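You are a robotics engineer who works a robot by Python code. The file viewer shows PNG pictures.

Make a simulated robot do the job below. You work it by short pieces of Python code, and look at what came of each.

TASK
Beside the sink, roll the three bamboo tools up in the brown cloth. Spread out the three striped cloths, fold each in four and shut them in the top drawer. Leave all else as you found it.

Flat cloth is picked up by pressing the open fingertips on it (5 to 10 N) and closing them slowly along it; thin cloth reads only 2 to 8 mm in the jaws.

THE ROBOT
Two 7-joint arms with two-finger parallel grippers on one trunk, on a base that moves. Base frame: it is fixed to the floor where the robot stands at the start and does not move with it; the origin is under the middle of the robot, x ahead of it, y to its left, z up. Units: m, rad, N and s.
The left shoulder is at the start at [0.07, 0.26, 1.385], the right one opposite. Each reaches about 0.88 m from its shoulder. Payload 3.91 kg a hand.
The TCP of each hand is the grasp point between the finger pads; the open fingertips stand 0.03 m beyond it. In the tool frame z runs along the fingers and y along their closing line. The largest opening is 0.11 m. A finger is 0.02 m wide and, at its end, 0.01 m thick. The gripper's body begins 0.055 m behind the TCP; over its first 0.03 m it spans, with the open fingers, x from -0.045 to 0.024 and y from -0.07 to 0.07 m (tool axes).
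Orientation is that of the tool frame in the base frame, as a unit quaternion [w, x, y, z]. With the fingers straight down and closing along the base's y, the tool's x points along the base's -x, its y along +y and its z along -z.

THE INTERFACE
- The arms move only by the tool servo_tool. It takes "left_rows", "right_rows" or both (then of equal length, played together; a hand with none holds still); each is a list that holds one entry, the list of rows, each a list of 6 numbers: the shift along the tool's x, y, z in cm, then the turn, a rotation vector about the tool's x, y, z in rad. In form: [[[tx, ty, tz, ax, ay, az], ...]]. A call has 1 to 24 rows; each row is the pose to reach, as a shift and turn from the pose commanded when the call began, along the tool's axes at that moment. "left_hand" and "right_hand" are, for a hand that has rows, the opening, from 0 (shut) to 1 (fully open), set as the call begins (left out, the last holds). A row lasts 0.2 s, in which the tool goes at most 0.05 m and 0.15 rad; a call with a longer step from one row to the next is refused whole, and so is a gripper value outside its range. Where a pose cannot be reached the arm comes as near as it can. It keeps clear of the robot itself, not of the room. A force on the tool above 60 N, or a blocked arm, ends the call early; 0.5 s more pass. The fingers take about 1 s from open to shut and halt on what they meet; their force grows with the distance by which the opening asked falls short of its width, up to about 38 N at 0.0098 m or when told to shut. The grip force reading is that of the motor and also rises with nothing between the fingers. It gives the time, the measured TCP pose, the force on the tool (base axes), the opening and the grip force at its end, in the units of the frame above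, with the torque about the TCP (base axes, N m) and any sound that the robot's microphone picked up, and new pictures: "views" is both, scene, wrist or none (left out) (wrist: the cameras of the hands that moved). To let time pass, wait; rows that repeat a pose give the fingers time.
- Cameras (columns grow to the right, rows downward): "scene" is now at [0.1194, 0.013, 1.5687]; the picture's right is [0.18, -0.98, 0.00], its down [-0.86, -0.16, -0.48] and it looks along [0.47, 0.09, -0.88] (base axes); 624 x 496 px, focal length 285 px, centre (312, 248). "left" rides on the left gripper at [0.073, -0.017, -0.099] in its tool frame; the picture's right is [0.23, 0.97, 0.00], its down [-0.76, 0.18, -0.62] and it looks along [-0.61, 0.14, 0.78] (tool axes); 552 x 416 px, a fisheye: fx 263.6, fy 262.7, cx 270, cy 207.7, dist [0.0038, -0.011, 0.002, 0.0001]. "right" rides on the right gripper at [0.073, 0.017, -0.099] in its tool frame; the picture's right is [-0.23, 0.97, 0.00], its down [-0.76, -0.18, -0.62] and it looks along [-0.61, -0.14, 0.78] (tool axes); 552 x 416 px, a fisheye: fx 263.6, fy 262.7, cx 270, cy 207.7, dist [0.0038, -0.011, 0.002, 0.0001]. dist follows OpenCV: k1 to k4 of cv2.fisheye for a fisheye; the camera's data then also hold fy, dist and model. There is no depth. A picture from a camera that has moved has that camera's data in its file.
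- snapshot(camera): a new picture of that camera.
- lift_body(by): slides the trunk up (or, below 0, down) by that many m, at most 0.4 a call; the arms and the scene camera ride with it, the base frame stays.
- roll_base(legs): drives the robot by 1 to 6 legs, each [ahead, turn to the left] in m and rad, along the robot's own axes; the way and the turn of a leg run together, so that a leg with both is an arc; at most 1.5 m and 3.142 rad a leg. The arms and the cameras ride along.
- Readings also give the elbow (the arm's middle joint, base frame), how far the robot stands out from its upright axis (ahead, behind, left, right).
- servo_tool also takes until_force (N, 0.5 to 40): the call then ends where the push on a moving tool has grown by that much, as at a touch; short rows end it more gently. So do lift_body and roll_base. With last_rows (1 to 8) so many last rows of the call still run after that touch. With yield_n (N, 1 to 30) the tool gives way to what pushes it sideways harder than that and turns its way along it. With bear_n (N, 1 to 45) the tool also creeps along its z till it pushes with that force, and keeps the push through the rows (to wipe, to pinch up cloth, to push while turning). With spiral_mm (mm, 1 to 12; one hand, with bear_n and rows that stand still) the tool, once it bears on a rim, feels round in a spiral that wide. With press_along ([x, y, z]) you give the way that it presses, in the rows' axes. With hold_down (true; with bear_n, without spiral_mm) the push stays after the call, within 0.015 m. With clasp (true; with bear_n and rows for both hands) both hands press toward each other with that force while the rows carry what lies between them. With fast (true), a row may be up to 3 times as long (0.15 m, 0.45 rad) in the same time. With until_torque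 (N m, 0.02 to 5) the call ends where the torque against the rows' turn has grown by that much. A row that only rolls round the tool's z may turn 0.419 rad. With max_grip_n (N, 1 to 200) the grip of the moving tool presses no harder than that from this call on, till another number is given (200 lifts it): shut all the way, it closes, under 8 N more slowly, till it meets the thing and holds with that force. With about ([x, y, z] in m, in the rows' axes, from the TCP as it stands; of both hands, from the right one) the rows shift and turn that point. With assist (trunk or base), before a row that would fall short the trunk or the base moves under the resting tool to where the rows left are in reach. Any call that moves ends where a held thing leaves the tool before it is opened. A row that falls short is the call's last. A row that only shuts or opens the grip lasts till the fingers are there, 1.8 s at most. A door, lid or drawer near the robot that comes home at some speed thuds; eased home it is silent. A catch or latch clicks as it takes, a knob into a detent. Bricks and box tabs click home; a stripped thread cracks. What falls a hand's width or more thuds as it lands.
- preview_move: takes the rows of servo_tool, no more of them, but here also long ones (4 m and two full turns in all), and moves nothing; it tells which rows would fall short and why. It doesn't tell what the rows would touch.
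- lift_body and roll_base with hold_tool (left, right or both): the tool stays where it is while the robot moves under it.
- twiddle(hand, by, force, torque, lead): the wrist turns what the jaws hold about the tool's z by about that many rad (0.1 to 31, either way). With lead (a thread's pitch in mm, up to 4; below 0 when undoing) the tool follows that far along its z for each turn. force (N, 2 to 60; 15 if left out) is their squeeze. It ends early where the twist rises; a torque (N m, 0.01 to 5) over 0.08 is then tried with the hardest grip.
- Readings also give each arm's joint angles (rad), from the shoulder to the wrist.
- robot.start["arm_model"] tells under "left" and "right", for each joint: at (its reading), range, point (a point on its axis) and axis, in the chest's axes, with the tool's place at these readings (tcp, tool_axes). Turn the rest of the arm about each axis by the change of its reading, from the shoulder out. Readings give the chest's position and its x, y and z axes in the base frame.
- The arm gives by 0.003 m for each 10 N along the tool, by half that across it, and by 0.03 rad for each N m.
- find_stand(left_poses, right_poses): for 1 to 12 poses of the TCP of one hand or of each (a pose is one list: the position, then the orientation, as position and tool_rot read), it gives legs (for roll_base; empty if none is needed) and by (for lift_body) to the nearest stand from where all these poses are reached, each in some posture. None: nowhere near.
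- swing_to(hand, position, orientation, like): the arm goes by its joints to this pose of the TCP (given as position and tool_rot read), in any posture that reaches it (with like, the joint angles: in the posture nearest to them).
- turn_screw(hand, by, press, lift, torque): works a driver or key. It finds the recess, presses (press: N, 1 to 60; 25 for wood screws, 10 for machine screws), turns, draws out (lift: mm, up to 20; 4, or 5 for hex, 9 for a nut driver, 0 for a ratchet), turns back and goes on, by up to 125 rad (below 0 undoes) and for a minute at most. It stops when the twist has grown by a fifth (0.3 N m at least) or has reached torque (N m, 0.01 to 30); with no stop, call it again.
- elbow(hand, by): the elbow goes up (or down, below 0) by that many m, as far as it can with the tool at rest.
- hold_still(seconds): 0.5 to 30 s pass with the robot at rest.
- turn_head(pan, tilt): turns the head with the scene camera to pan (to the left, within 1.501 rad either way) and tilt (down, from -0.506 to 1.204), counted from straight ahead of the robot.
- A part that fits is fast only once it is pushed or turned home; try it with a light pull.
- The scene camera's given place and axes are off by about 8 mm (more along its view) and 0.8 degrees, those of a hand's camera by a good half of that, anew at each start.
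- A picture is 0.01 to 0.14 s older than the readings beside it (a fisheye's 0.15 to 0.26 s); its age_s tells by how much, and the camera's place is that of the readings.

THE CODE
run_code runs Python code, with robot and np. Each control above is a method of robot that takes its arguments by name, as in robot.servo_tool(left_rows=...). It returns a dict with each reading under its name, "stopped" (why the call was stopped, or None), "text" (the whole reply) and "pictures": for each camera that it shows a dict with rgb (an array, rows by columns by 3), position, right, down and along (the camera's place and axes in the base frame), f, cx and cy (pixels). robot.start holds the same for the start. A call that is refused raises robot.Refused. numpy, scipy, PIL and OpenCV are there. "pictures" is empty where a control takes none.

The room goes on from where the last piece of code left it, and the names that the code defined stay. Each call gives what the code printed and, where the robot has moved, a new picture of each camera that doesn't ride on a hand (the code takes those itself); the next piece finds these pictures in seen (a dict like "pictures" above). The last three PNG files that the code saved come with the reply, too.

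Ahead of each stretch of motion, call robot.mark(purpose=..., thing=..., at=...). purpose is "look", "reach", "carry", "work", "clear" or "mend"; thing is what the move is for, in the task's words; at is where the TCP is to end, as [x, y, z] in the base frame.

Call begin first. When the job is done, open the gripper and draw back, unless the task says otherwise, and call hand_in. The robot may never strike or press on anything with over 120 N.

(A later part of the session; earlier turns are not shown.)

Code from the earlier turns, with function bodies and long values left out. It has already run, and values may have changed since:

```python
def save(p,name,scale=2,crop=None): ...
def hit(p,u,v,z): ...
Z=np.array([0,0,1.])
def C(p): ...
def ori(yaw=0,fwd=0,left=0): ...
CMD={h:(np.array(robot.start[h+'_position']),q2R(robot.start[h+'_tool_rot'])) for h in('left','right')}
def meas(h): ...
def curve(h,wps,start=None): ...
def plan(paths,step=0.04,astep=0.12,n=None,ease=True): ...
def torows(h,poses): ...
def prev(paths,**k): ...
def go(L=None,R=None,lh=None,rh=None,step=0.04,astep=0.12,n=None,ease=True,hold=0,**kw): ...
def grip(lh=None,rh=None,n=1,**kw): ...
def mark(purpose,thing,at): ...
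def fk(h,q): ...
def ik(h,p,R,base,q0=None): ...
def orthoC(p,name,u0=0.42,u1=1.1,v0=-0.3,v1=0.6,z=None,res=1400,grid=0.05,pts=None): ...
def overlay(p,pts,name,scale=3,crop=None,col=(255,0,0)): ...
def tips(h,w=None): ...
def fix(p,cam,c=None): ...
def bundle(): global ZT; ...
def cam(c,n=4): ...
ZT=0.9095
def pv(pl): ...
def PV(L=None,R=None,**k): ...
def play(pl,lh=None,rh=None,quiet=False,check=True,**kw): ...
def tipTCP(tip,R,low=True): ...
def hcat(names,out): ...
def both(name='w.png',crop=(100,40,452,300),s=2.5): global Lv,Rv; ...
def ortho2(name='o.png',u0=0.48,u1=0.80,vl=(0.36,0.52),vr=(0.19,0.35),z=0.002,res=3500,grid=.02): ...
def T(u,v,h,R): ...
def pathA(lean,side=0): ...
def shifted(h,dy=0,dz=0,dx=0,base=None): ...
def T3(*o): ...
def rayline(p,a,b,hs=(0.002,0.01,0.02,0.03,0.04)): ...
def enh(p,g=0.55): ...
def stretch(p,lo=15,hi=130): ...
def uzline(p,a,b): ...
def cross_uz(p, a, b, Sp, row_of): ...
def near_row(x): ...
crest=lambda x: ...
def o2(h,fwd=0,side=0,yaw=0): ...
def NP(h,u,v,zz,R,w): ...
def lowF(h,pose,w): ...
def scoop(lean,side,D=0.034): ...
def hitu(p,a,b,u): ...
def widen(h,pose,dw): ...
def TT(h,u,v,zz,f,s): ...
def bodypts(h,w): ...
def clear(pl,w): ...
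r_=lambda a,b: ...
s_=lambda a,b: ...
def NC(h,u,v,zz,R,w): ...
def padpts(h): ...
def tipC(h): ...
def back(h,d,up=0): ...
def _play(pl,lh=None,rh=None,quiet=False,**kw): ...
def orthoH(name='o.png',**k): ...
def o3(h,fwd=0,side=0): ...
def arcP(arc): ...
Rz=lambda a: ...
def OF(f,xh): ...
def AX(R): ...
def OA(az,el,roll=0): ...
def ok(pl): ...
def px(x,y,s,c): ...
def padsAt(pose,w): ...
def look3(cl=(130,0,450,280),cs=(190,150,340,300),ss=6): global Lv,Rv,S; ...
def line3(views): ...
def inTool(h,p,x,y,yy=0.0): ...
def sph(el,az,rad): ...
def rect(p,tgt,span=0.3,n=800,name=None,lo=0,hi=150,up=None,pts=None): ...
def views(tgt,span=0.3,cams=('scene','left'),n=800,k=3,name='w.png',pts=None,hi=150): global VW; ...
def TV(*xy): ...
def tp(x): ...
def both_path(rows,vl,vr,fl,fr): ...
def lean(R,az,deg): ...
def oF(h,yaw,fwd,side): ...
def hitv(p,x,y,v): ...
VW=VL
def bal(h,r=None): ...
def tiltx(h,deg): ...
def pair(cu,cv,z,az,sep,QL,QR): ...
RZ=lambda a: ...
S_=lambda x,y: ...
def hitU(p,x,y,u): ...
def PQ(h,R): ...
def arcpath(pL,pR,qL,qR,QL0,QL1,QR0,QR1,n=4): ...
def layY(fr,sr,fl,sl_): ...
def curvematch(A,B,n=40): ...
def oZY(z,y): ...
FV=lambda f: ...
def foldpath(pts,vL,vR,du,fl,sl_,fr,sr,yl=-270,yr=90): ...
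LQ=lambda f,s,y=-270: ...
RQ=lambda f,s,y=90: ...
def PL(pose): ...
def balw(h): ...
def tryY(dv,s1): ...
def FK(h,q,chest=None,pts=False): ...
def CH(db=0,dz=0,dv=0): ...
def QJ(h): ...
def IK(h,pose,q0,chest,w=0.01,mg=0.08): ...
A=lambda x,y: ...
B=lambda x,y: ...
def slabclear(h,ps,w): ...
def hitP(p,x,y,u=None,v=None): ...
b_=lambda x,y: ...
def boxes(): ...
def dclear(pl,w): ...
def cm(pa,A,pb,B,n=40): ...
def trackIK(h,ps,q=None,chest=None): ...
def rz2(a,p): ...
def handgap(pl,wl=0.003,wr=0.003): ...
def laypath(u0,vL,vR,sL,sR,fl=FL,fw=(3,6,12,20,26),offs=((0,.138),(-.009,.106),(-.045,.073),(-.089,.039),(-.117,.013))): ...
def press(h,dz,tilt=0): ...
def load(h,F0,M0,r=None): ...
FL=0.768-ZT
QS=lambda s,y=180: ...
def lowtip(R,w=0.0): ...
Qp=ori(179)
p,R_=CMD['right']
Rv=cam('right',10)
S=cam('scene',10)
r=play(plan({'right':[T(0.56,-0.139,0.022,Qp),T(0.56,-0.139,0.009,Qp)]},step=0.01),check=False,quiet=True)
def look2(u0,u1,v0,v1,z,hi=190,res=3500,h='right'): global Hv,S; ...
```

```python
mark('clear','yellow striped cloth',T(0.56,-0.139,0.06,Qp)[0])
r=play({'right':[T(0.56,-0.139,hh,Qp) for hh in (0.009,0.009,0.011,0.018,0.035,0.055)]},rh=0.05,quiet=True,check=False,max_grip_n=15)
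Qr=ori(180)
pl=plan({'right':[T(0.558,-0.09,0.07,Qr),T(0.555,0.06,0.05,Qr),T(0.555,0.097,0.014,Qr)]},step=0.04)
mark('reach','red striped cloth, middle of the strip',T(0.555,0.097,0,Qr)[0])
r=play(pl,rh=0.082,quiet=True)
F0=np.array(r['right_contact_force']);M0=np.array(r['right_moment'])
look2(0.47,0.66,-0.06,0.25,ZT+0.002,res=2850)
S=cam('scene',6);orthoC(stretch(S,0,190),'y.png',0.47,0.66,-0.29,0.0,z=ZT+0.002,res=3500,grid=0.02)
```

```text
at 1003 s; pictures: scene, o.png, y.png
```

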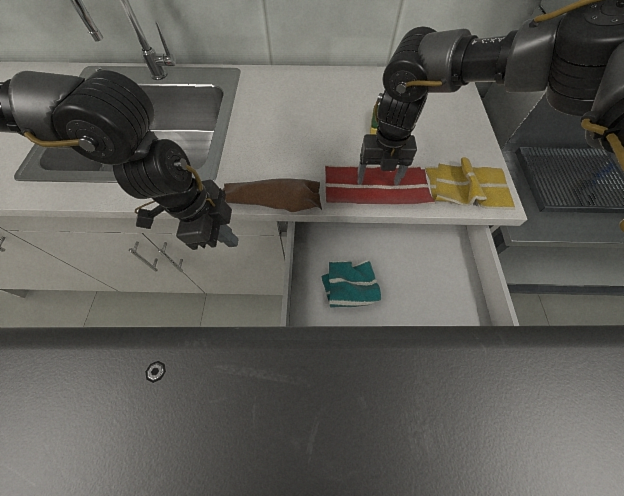

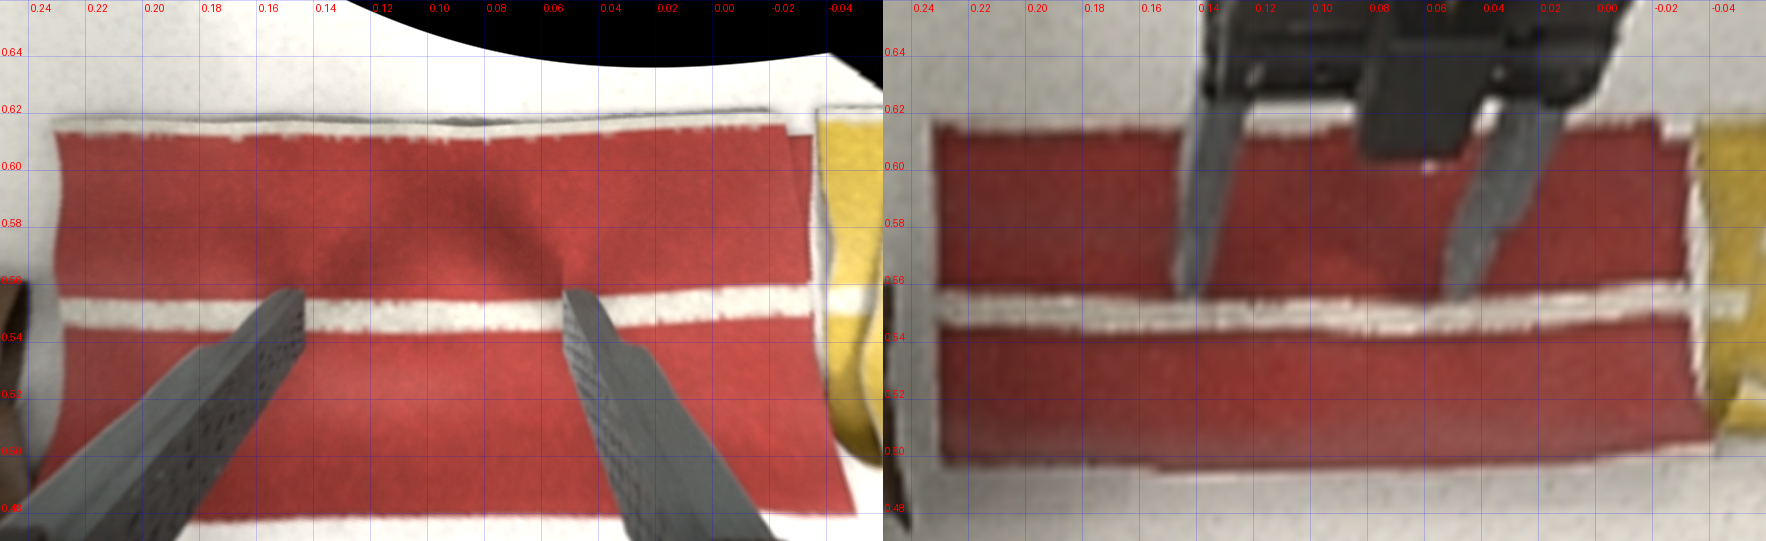

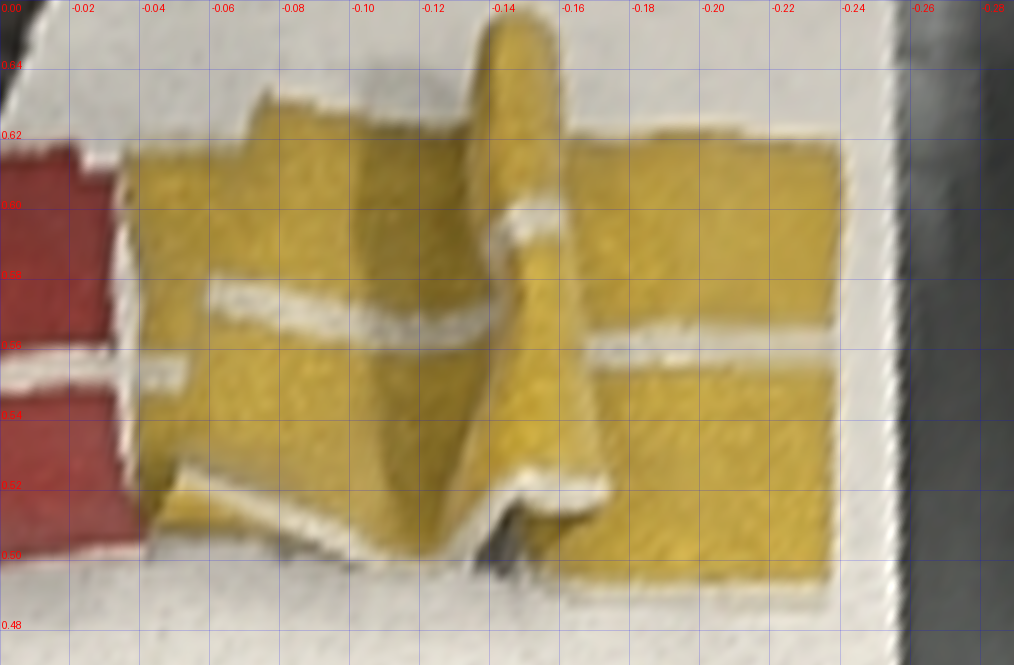

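```python
r=play({'right':[T(0.557,0.0985,hh,Qr) for hh in (0.008,0.003,0.001,0.0,0.0,0.0)]},quiet=True,check=False)
print(load('right',F0,M0),tp(meas('right')))
ld=load('right',F0,M0)
if 4<ld['Fz']<11 and abs(ld['bal'])<0.6:
    mark('work','red striped cloth, second fold',CMD['right'][0])
    r=grip(rh=0.0,n=16,check=False,max_grip_n=7.5,quiet=True);print(load('right',F0,M0),r['right_grasp_force'])
    views((0.557,0.0985,0.015),0.2,cams=('scene','right'),n=880,k=6,hi=190)
```

```text
{'Fz': 4.9, 'bal': 0.02, 'F': array([-0.2, -0.4,  4.9]), 'w': 0.0821} [0.5572 0.0976 0.0026]
{'Fz': 4.9, 'bal': 1.38, 'F': array([-0.4, -0.4,  4.9]), 'w': 0.0034} 9.4
at 1013 s; pictures: scene, w.png
```

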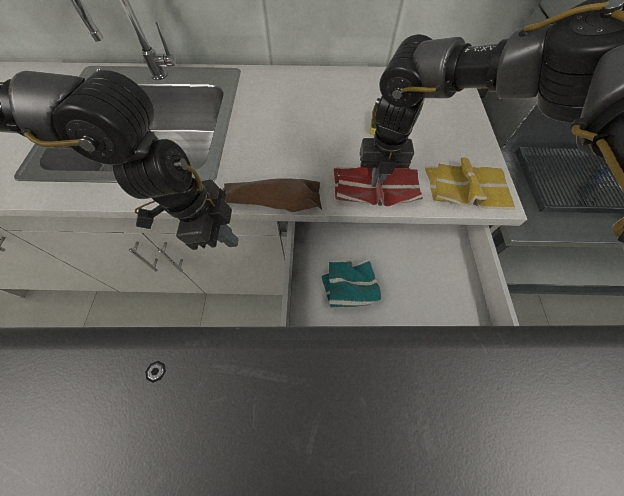

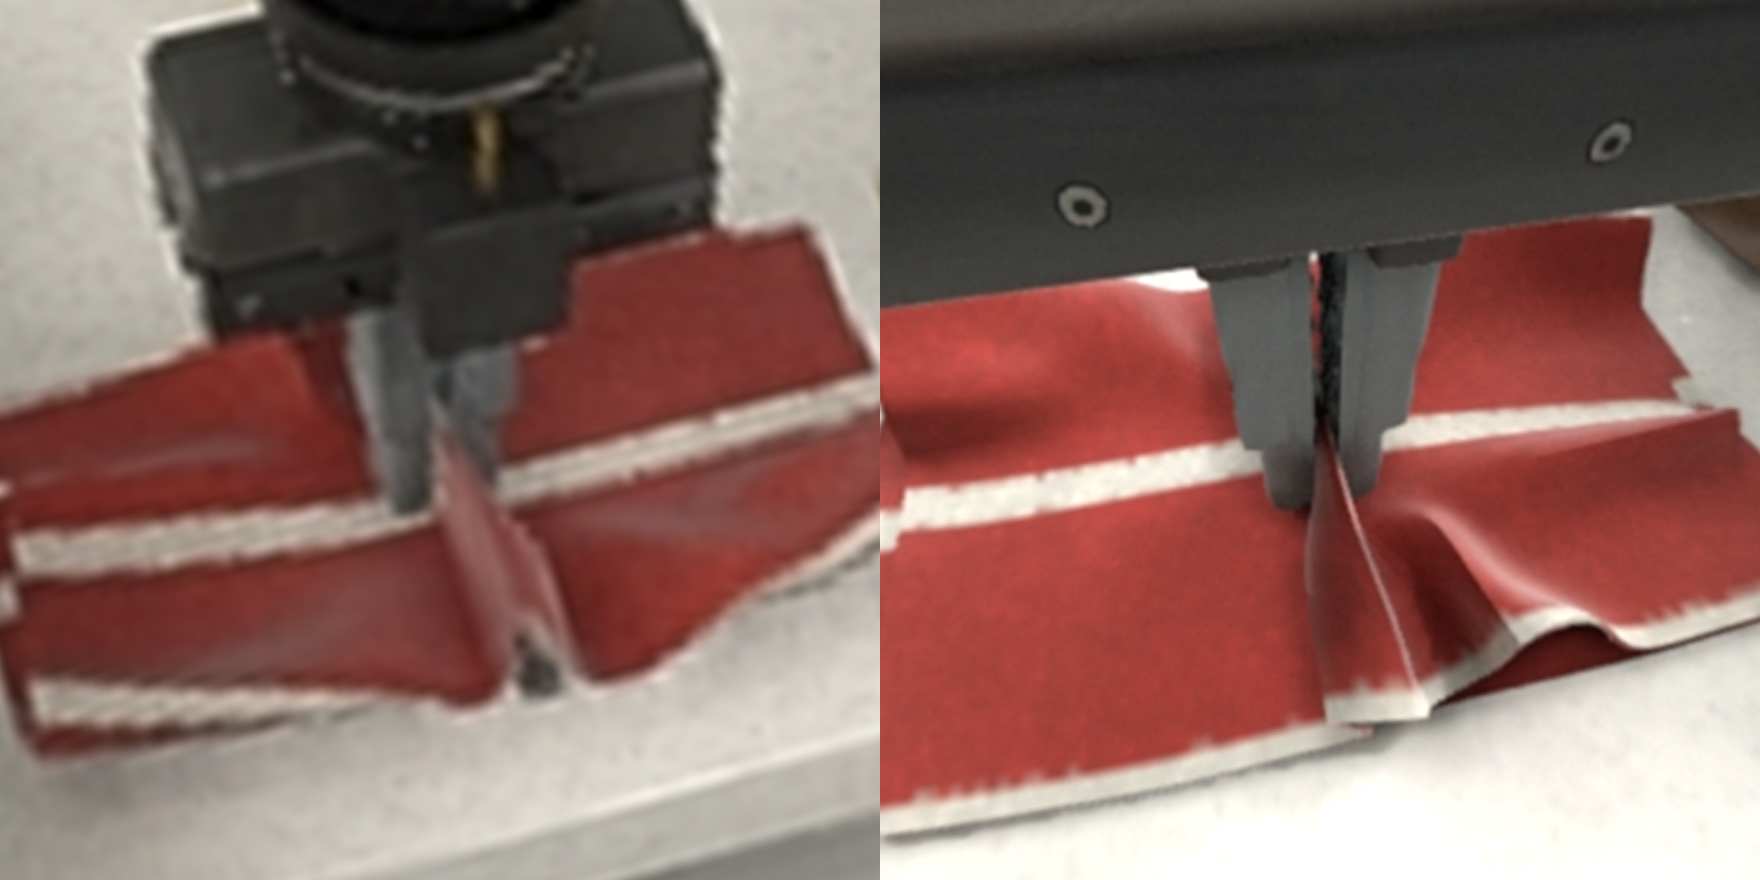

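```python
look2(0.46,0.66,-0.04,0.24,ZT+0.002,res=3100,hi=150)
```

```text
at 1013 s; pictures: o.png
```

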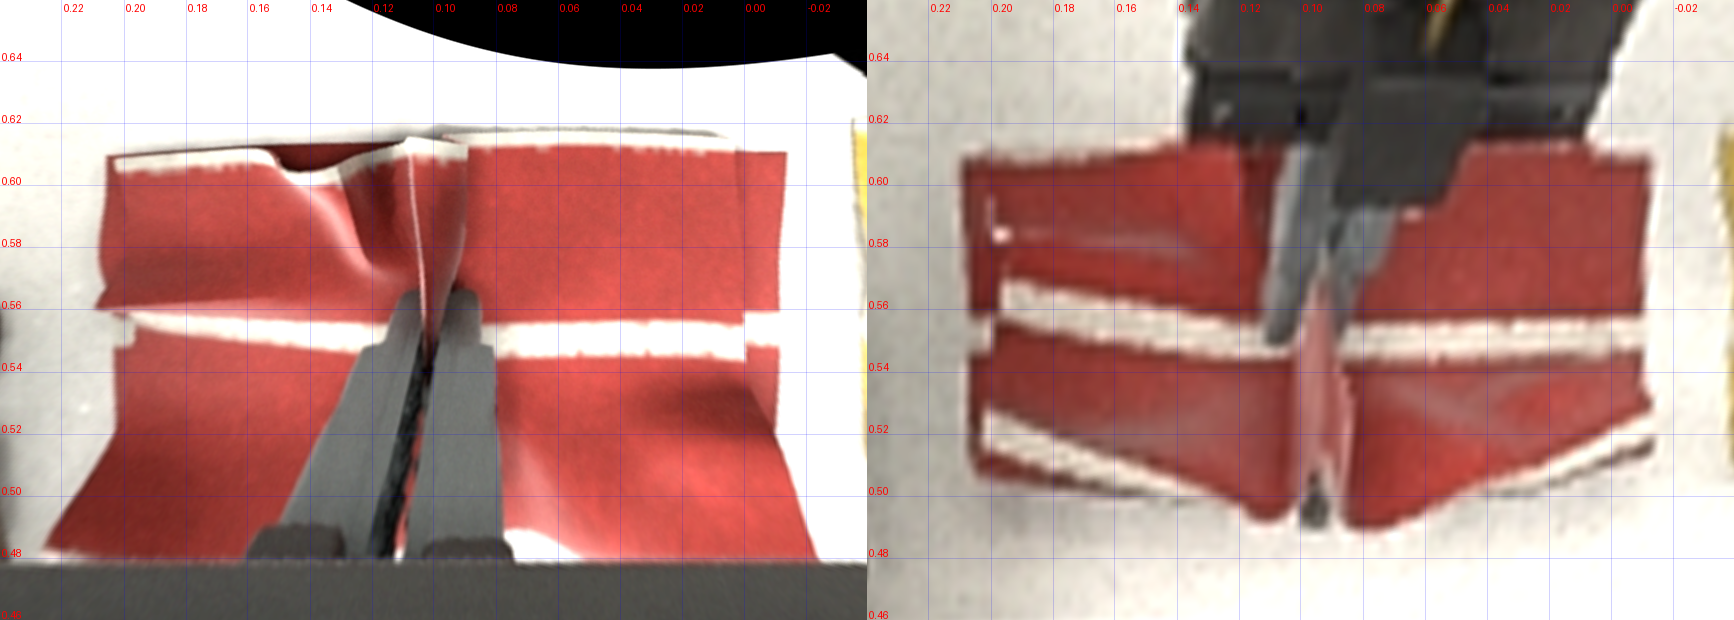

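```python
r=grip(rh=0.0,n=3,check=False,max_grip_n=22,quiet=True);print(r['right_grip_width'],r['right_grasp_force'])
p,R_=CMD['right']
r=play(plan({'right':[T(0.557,0.0985,0.04,Qr)]},step=0.012),check=False,quiet=True);print(r['right_grip_width'],r['right_grasp_force'])
look2(0.46,0.66,-0.04,0.24,ZT+0.002,res=3100,hi=150)
```

```text
0.003 21.1
0.003 21.4
at 1015 s; pictures: scene, o.png
```

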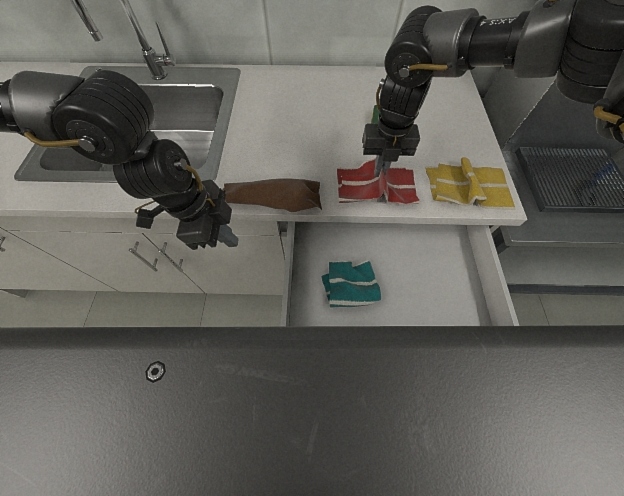

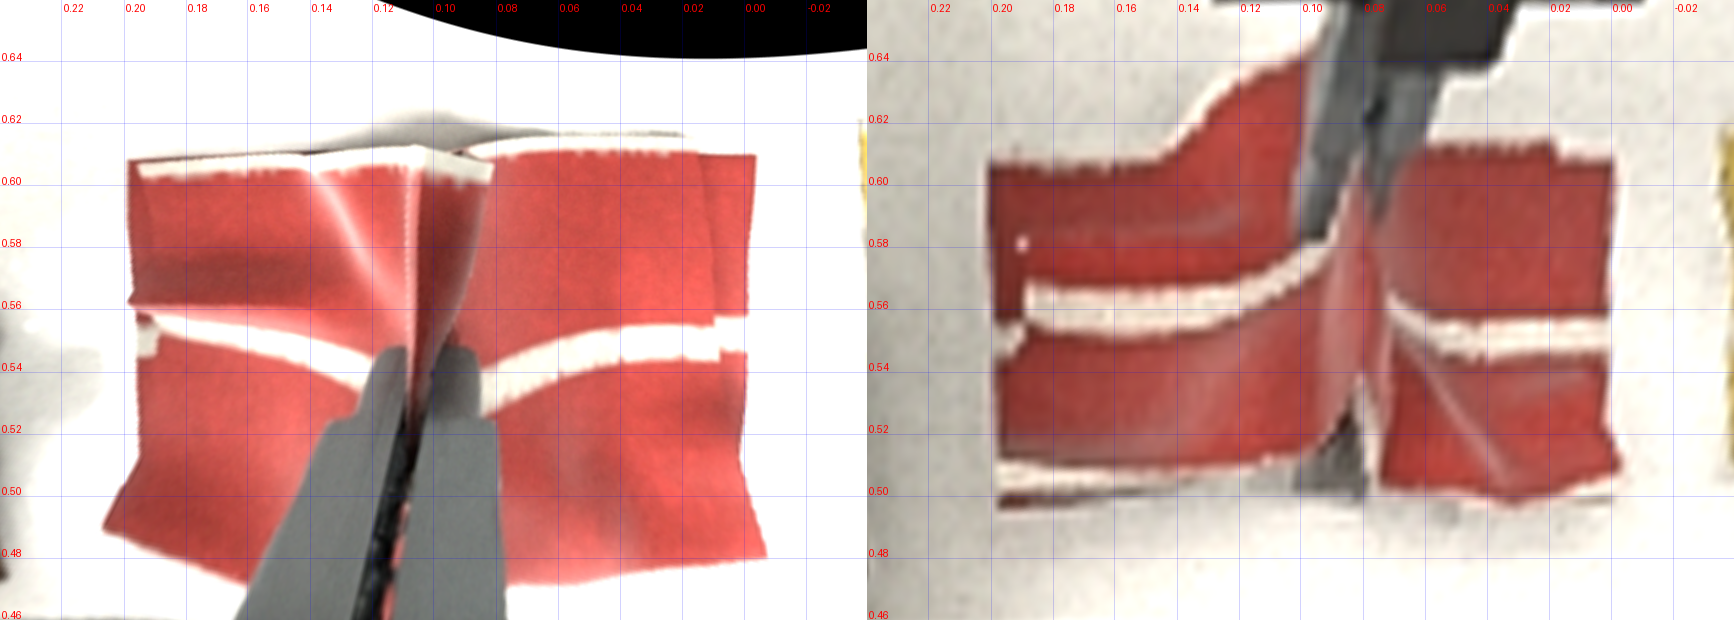

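```python
r=play(plan({'right':[T(0.557,0.0985,0.07,Qr)]},step=0.012),check=False,quiet=True);print(r['right_grip_width'],r['right_grasp_force'])
look2(0.46,0.66,-0.04,0.24,ZT+0.002,res=3100,hi=150)
```

```text
0.003 21.4
at 1016 s; pictures: scene, o.png
```

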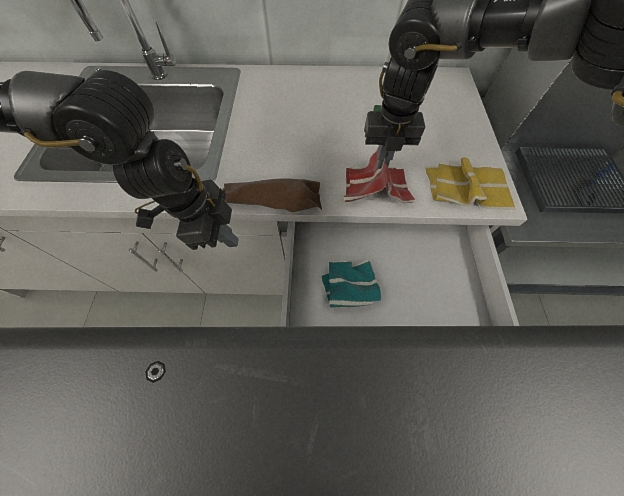

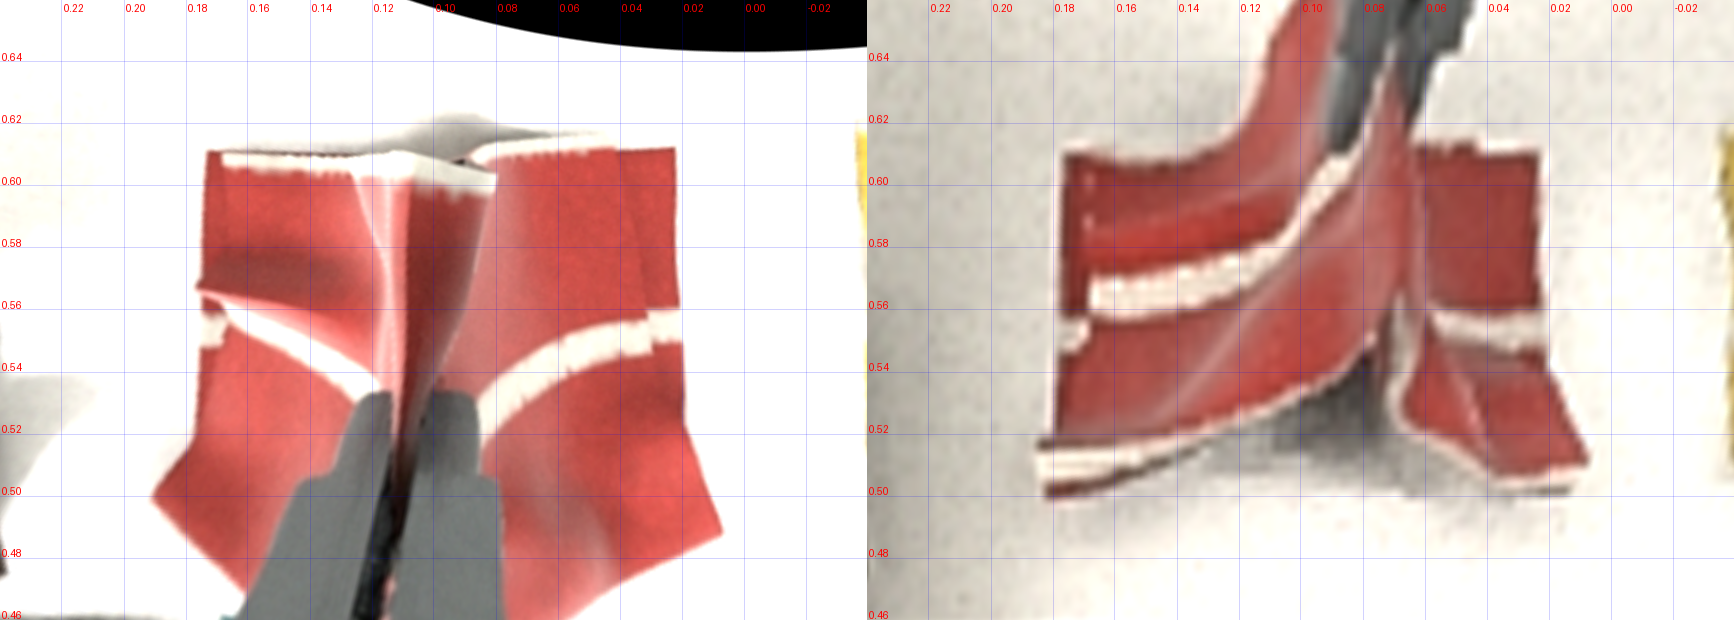

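```python
def carry(v0,yaw,vstart):
    mid=(180+yaw)/2
    return [T(0.555,vstart,0.115,ori(180)),T(0.50,(2*vstart+v0)/3,0.14,ori(180+(yaw-180)*0.3)),T(0.42,(vstart+3*v0)/4,0.125,FV(3)*ori(180+(yaw-180)*0.75)),T(0.412,v0,0.04,FV(10)*ori(yaw)),
            T(0.42,v0,FL+0.13,FV(24)*ori(yaw)),T(0.425,v0,FL+0.112,FV(34)*ori(yaw))]
def lay(v0,yaw):
    return [T(u,v0,FL+hh,FV(f)*ori(yaw)) for u,hh,f in [(0.42,0.095,36),(0.405,0.079,36),(0.38,0.061,36),(0.348,0.04,35),(0.318,0.021,32)]]
for v0,yaw in [(-0.113,270),(-0.113,90),(0.01,90),(0.01,270)]:
    pl=plan({'right':carry(v0,yaw,0.0985)+lay(v0,yaw)})
    print(v0,yaw,len(pl['right']),pv(pl)['text'][:200],dclear(pl,0.003))
```

```text
-0.113 270 23 right hand would fall short: row 22, 23 (row 22: joint 3, 7 at its end (1 is at the shoulder); short by 0.04 m and 0.017 rad; another posture of the arm reaches the last pose; with assist the robot lo {'right': {'front': (0.088, 0.015), 'L': (0.26, 0.283), 'R': (0.071, 0.036), 'floor': (0.022, 0.062), 'slab': (0.025, 0.066), 'handle': (0.127, 0.079)}}
-0.113 90 23 every row is in reach {'right': {'front': (0.088, 0.015), 'L': (0.26, 0.283), 'R': (0.071, 0.018), 'floor': (0.022, 0.062), 'slab': (0.025, 0.066), 'handle': (0.127, 0.069)}}
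0.01 90 23 every row is in reach {'right': {'front': (0.088, 0.015), 'L': (0.26, 0.261), 'R': (0.194, 0.108), 'floor': (0.022, 0.062), 'slab': (0.025, 0.066), 'handle': (0.112, 0.064)}}
0.01 270 23 every row is in reach {'right': {'front': (0.088, 0.015), 'L': (0.26, 0.211), 'R': (0.194, 0.159), 'floor': (0.022, 0.062), 'slab': (0.025, 0.066), 'handle': (0.112, 0.064)}}
at 1016 s; pictures: scene
```

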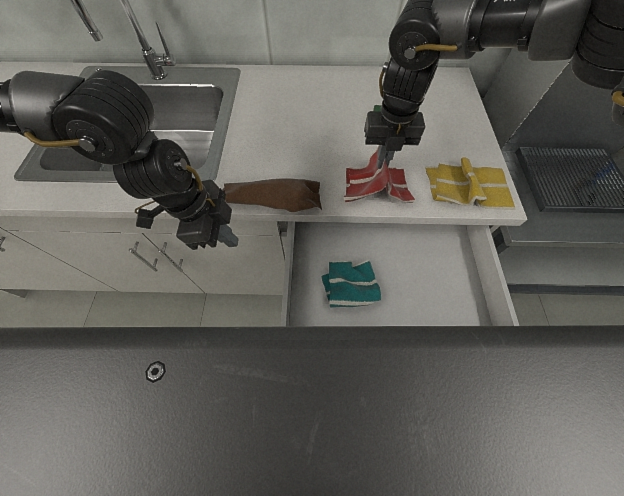

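```python
v0=-0.118
pl=plan({'right':carry(v0,90,0.0985)},step=0.026,astep=0.11)
print(len(pl['right']),dclear(pl,0.003))
mark('carry','red striped cloth',pl['right'][-1][0])
r=play(pl,quiet=True);print(r['right_grip_width'])
views((0.43,v0,FL+0.06),0.22,cams=('scene','right'),n=880,k=6,hi=150)
```

```text
22 {'right': {'front': (0.202, 0.145), 'L': (0.255, 0.276), 'R': (0.072, 0.083), 'floor': (0.113, 0.149), 'slab': (0.024, 0.079), 'handle': (0.253, 0.198)}}
0.003
at 1021 s; pictures: scene, w.png
```

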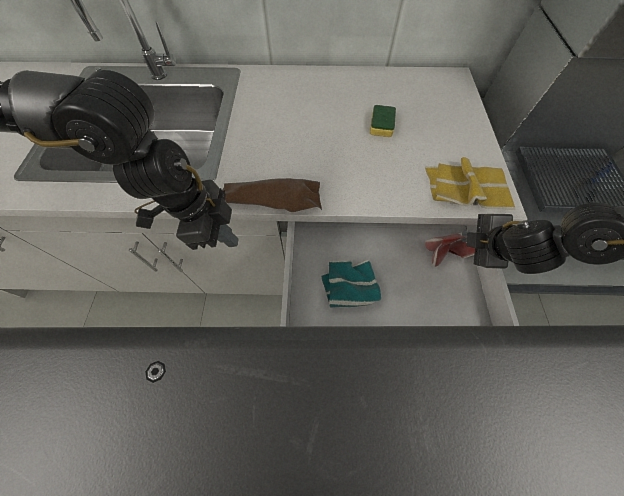

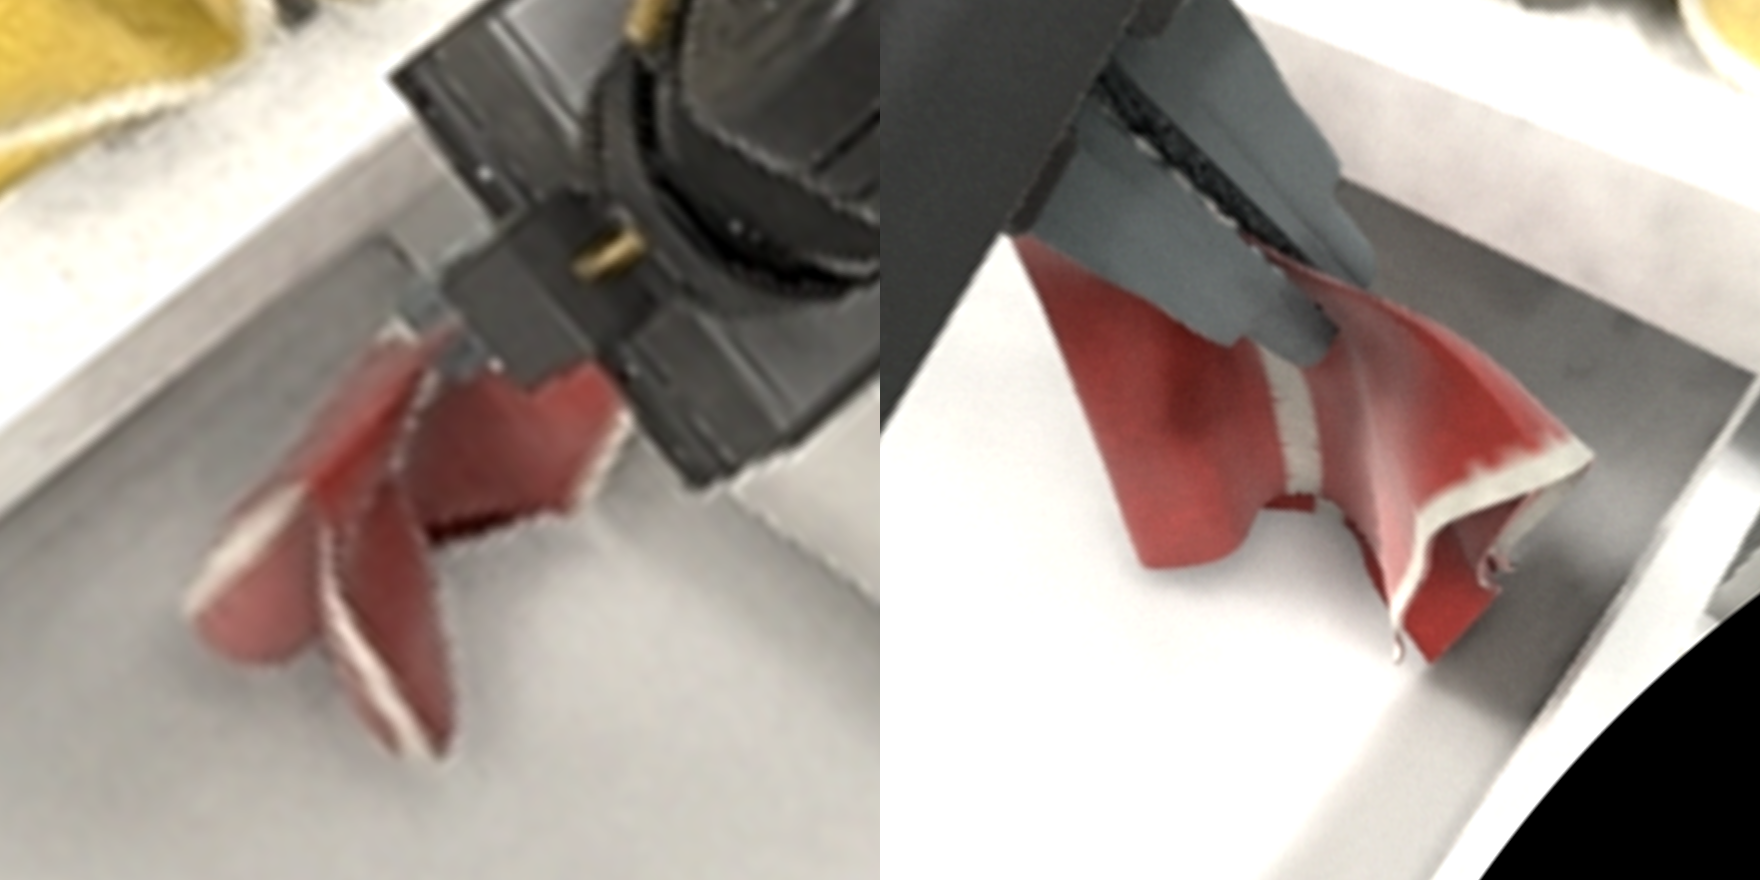

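```python
for n_,a,b in [('near wing crease corner',(440,757),(1145,565)),('near wing free corner',(575,513),(1398,660)),('near wing inner stripe',(440,540),(1290,510))]:
    x,e=TV(a,b);print(n_,x-[0,0,FL],e)
print(tipC('right')-[0,0,FL])
for hh in (0.02,0.04): print(C(hit(VW['scene'],185,605,0.768+hh)).round(3),C(hit(VW['scene'],260,665,0.768+hh)).round(3))
Lv=cam('left',6);rect(Lv,(0.42,v0,FL+0.06),0.3,800,'a.png',hi=150)
```

```text
near wing crease corner [ 0.392  -0.0784 -0.0002] [0.0004, 0.0004]
near wing free corner [ 0.4178 -0.1572  0.0031] [0.0, 0.0]
near wing inner stripe [ 0.4241 -0.1121  0.0288] [0.0003, 0.0003]
[ 0.425 -0.118  0.112]
[ 0.461 -0.057  0.788] [ 0.434 -0.057  0.788]
[ 0.45  -0.048  0.808] [ 0.424 -0.048  0.808]
at 1021 s; pictures: a.png
```

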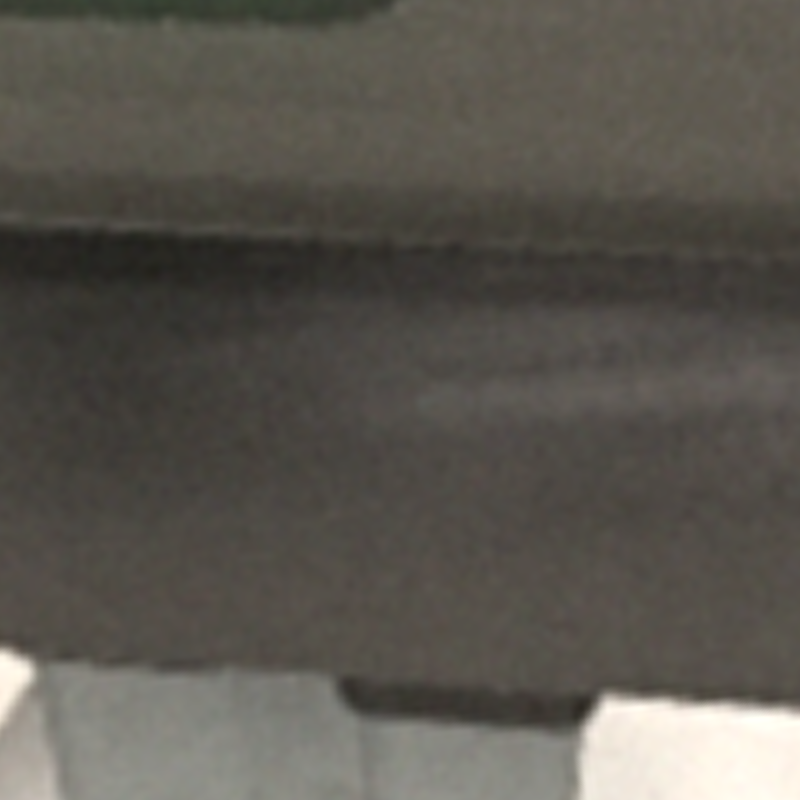

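```python
PW=[(0.40,0.107,36),(0.378,0.098,36),(0.352,0.078,34),(0.325,0.052,29),(0.302,0.032,24),(0.287,0.019,19)]
Wp=[T(u,v0,FL+hh,FV(f)*ori(90)) for u,hh,f in PW]
print(dclear(plan({'right':Wp}),0.003))
mark('work','red striped cloth, second fold',Wp[-1][0])
r=play(plan({'right':Wp[:3]},step=0.014),quiet=True);print(r['right_grip_width'])
views((0.38,v0,FL+0.04),0.22,cams=('scene','right'),n=880,k=6,hi=150)
```

```text
{'right': {'front': (0.072, 0.022), 'L': (0.424, 0.389), 'R': (0.066, 0.036), 'floor': (0.023, 0.083), 'slab': (0.041, 0.087), 'handle': (0.12, 0.062)}}
0.003
at 1024 s; pictures: scene, w.png
```

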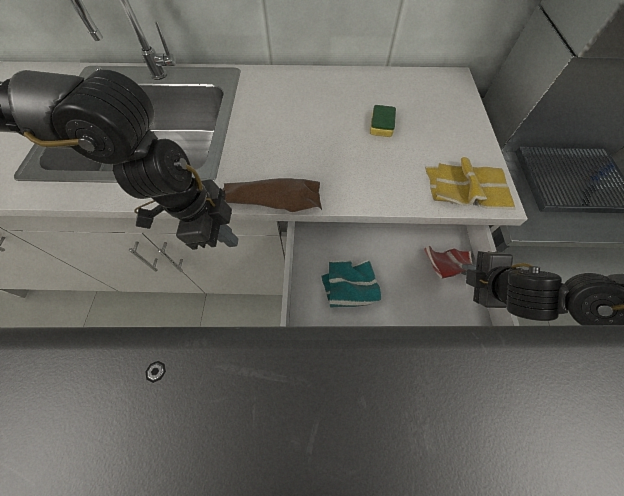

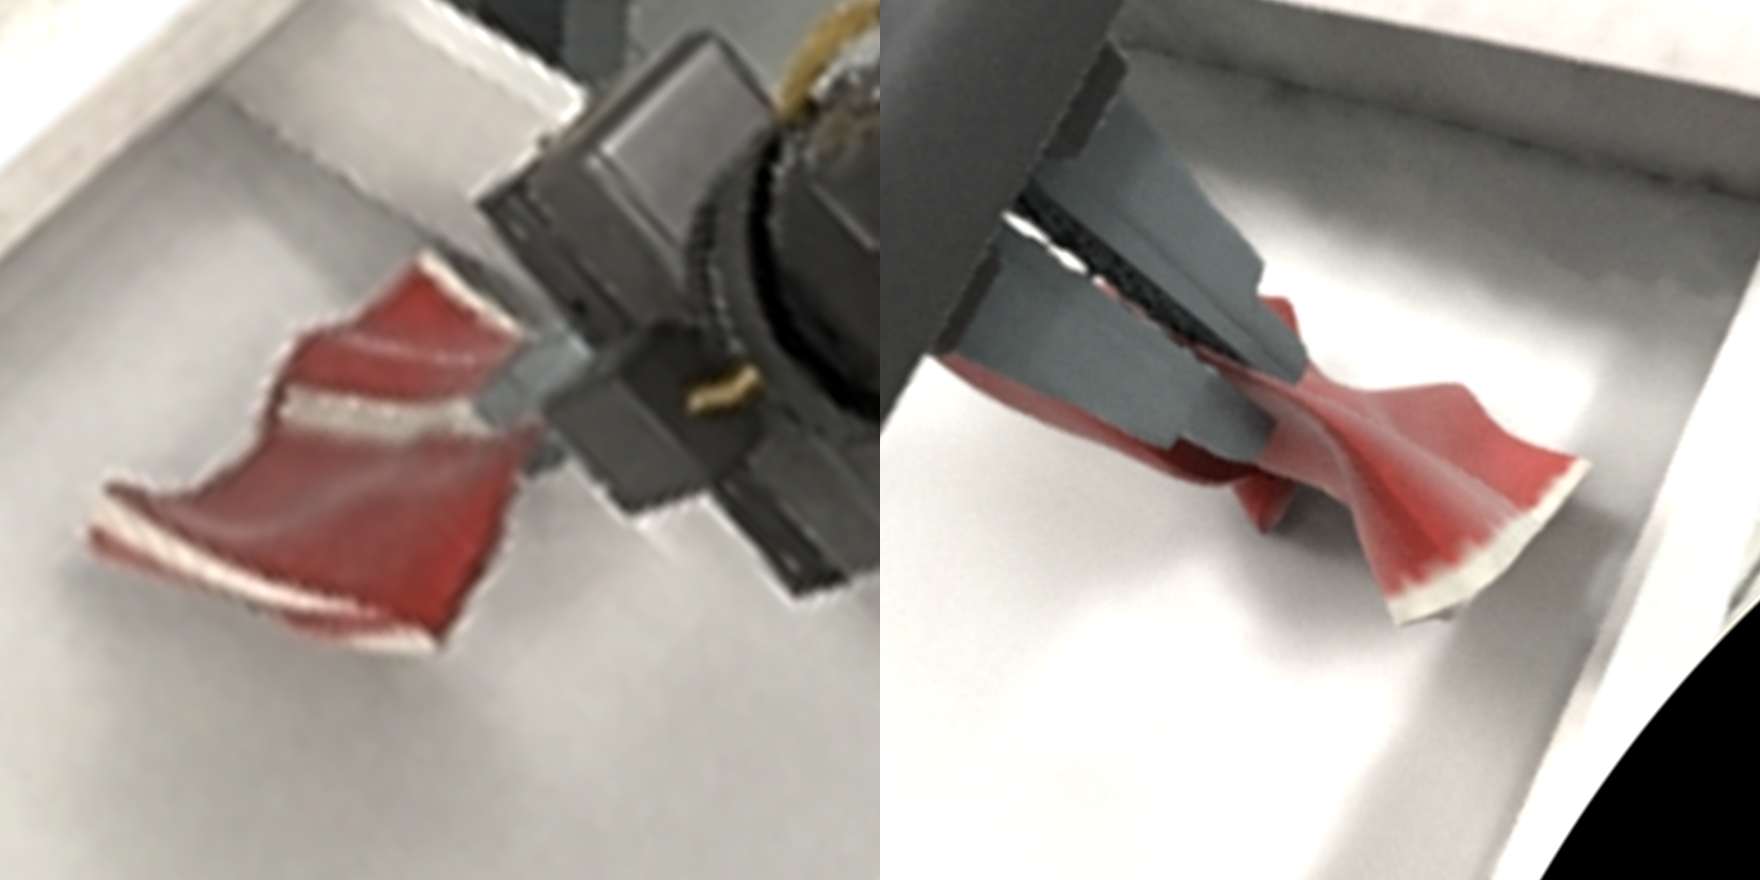

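```python
p=VW['right']
print('lower crease corner',C(hit(p,1266-880,532,0.768)).round(3),'lower free corner',C(hit(p,1450-880,618,0.768)).round(3))
for n_,a,b in [('upper free corner',(425,255),(1590,460)),('upper crease corner',(105,485),(1287,298)),('upper hump',(298,335),(1463,385))]:
    x,e=TV(a,b);print(n_,x-[0,0,FL],e)
print(C(np.array(p['position'])))
Rv=cam('right',8);rect(Rv,(0.385,-0.12,FL+0.03),0.12,1000,'a.png',hi=130)
```

```text
lower crease corner [ 0.373 -0.104  0.768] lower free corner [ 0.377 -0.161  0.768]
upper free corner [ 0.4325 -0.1743  0.0184] [0.0006, 0.0006]
upper crease corner [ 0.444  -0.0619  0.0238] [0.0004, 0.0004]
upper hump [ 0.4398 -0.1311  0.0203] [0.0005, 0.0005]
[ 0.2713 -0.1896  0.9403]
at 1024 s; pictures: a.png
```

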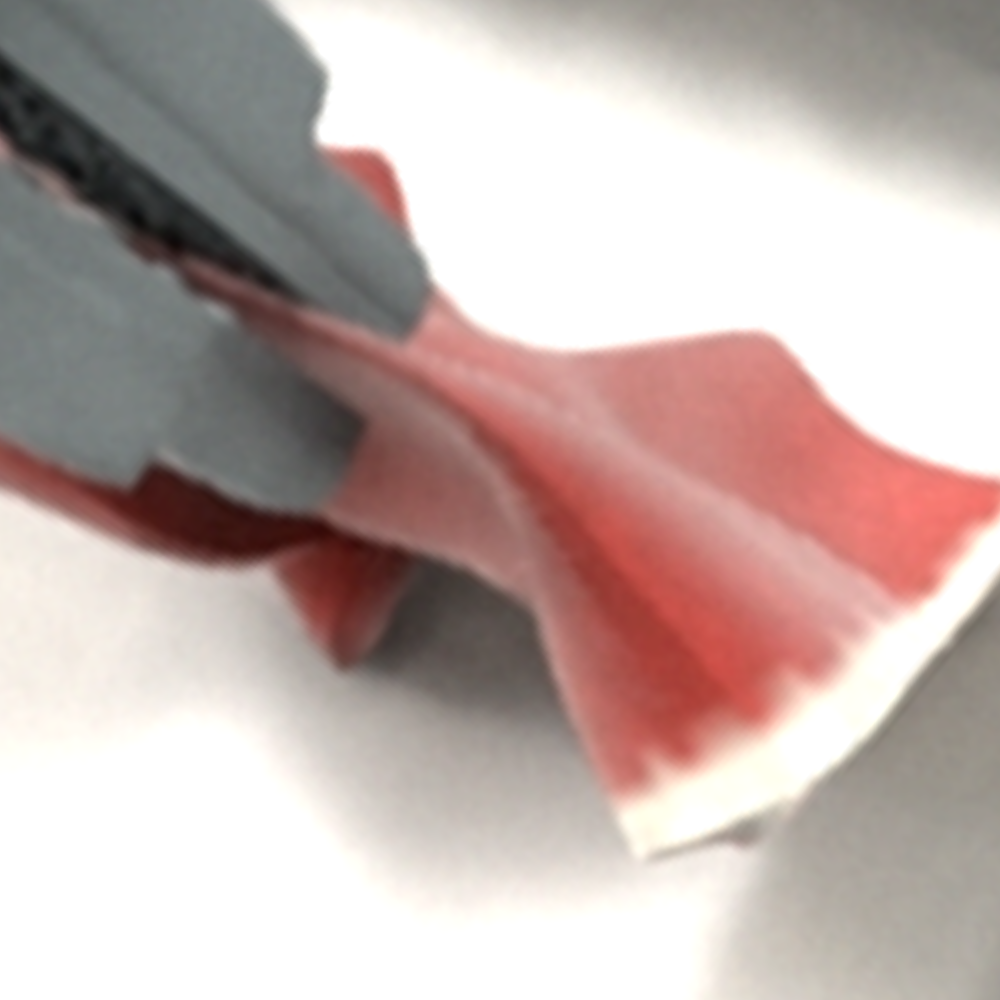

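```python
def comb(uc,vend,s=25,yaw=180):
    pts=[(-0.228,0.108,s*0.6),(-0.205,0.100,s),(-0.178,0.088,s),(-0.160,0.058,s),(-0.140,0.030,s+3),(-0.110,0.020,s+6),(-0.075,0.018,s+8)]
    if vend>-0.07: pts.append((vend,0.018,s+8))
    return [T(uc,v,FL+hh,QS(-a,yaw)) for v,hh,a in pts]
up=[T(0.365,-0.118,FL+0.12,FV(25)*ori(90)),T(0.36,-0.13,FL+0.19,FV(12)*ori(115)),T(0.345,-0.19,FL+0.215,FV(4)*ori(150)),T(0.335,-0.243,FL+0.195,QS(-3,175)),T(0.335,-0.245,FL+0.125,QS(-8))]
for s in (25,15):
    pl=plan({'right':up+comb(0.335,0.04,s)})
    print(s,len(pl['right']),pv(pl)['text'][:300],dclear(pl,0.003))
    print(np.array([x[0] for x in trackIK('right',pl['right'])])[::4].round(2))
S=cam('scene',4);save(stretch(S,0,190),'s.png',4,(400,170,624,340))
print([C(hit(S,x,y,z)).round(3) for x,y,z in [(560,243,0.85),(560,243,0.75),(510,243,0.85)]])
```

```text
25 27 every row is in reach {'right': {'front': (0.139, 0.09), 'L': (0.214, 0.142), 'R': (0.016, 0.068), 'floor': (0.019, 0.057), 'slab': (0.082, 0.024), 'handle': (0.174, 0.139)}}
[[ 1.24  1.21 -2.16  2.26 -0.25 -0.97  0.42]
 [ 1.76  1.13 -2.2   2.34 -1.05 -0.48  0.77]
 [ 1.89  1.21 -2.18  2.28 -1.18 -0.22  0.24]
 [ 1.95  1.3  -2.21  2.14 -1.28 -0.1  -0.42]
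 [ 1.7   1.17 -2.31  2.   -1.1  -0.31 -0.76]
 [ 1.43  0.63 -2.33  1.96 -1.27 -0.5  -0.12]
 [ 1.31  0.1  -2.37  1.73 -1.39 -0.29  0.24]]
15 26 every row is in reach {'right': {'front': (0.139, 0.09), 'L': (0.225, 0.162), 'R': (0.015, 0.055), 'floor': (0.021, 0.075), 'slab': (0.082, 0.024), 'handle': (0.174, 0.141)}}
[[ 1.24  1.21 -2.16  2.26 -0.25 -0.97  0.42]
 [ 1.76  1.13 -2.2   2.34 -1.05 -0.48  0.77]
 [ 1.89  1.21 -2.18  2.28 -1.18 -0.22  0.24]
 [ 1.95  1.3  -2.21  2.14 -1.28 -0.1  -0.42]
 [ 1.69  1.17 -2.31  2.   -1.08 -0.3  -0.77]
 [ 1.38  0.67 -2.3   1.92 -1.13 -0.51 -0.25]
 [ 1.29  0.19 -2.21  1.78 -1.37 -0.37  0.17]]
[array([ 0.429, -0.37 ,  0.85 ]), array([ 0.485, -0.467,  0.75 ]), array([ 0.426, -0.242,  0.85 ])]
at 1024 s; pictures: scene, s.png
```

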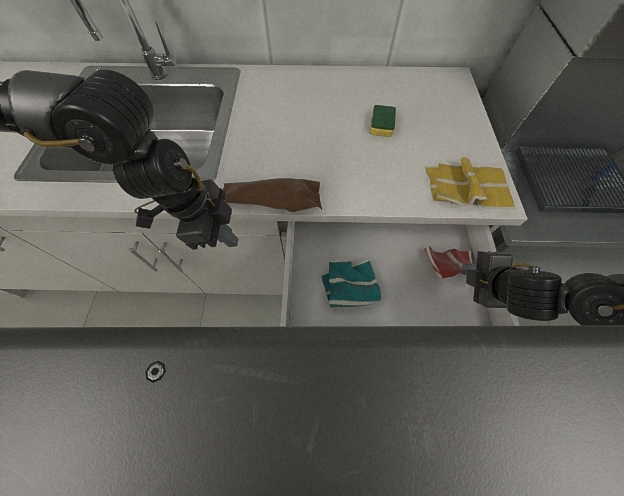

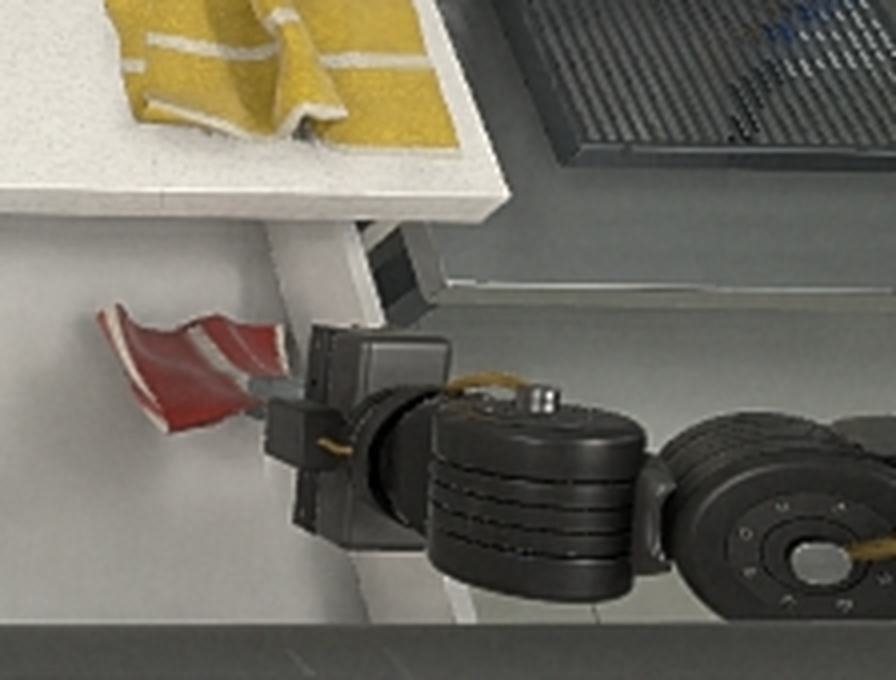

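```python
pl=plan({'right':up},step=0.024,astep=0.11)
print(len(pl['right']),dclear(pl,0.003))
mark('mend','red striped cloth, lower half curled under',pl['right'][-1][0])
r=play(pl,quiet=True);print(r['right_grip_width'])
views((0.335,-0.24,FL+0.08),0.22,cams=('scene','right'),n=880,k=6,hi=170)
```

```text
21 {'right': {'front': (0.133, 0.084), 'L': (0.424, 0.391), 'R': (0.053, 0.069), 'floor': (0.09, 0.13), 'slab': (0.082, 0.099), 'handle': (0.189, 0.133)}}
0.003
at 1029 s; pictures: scene, w.png
```

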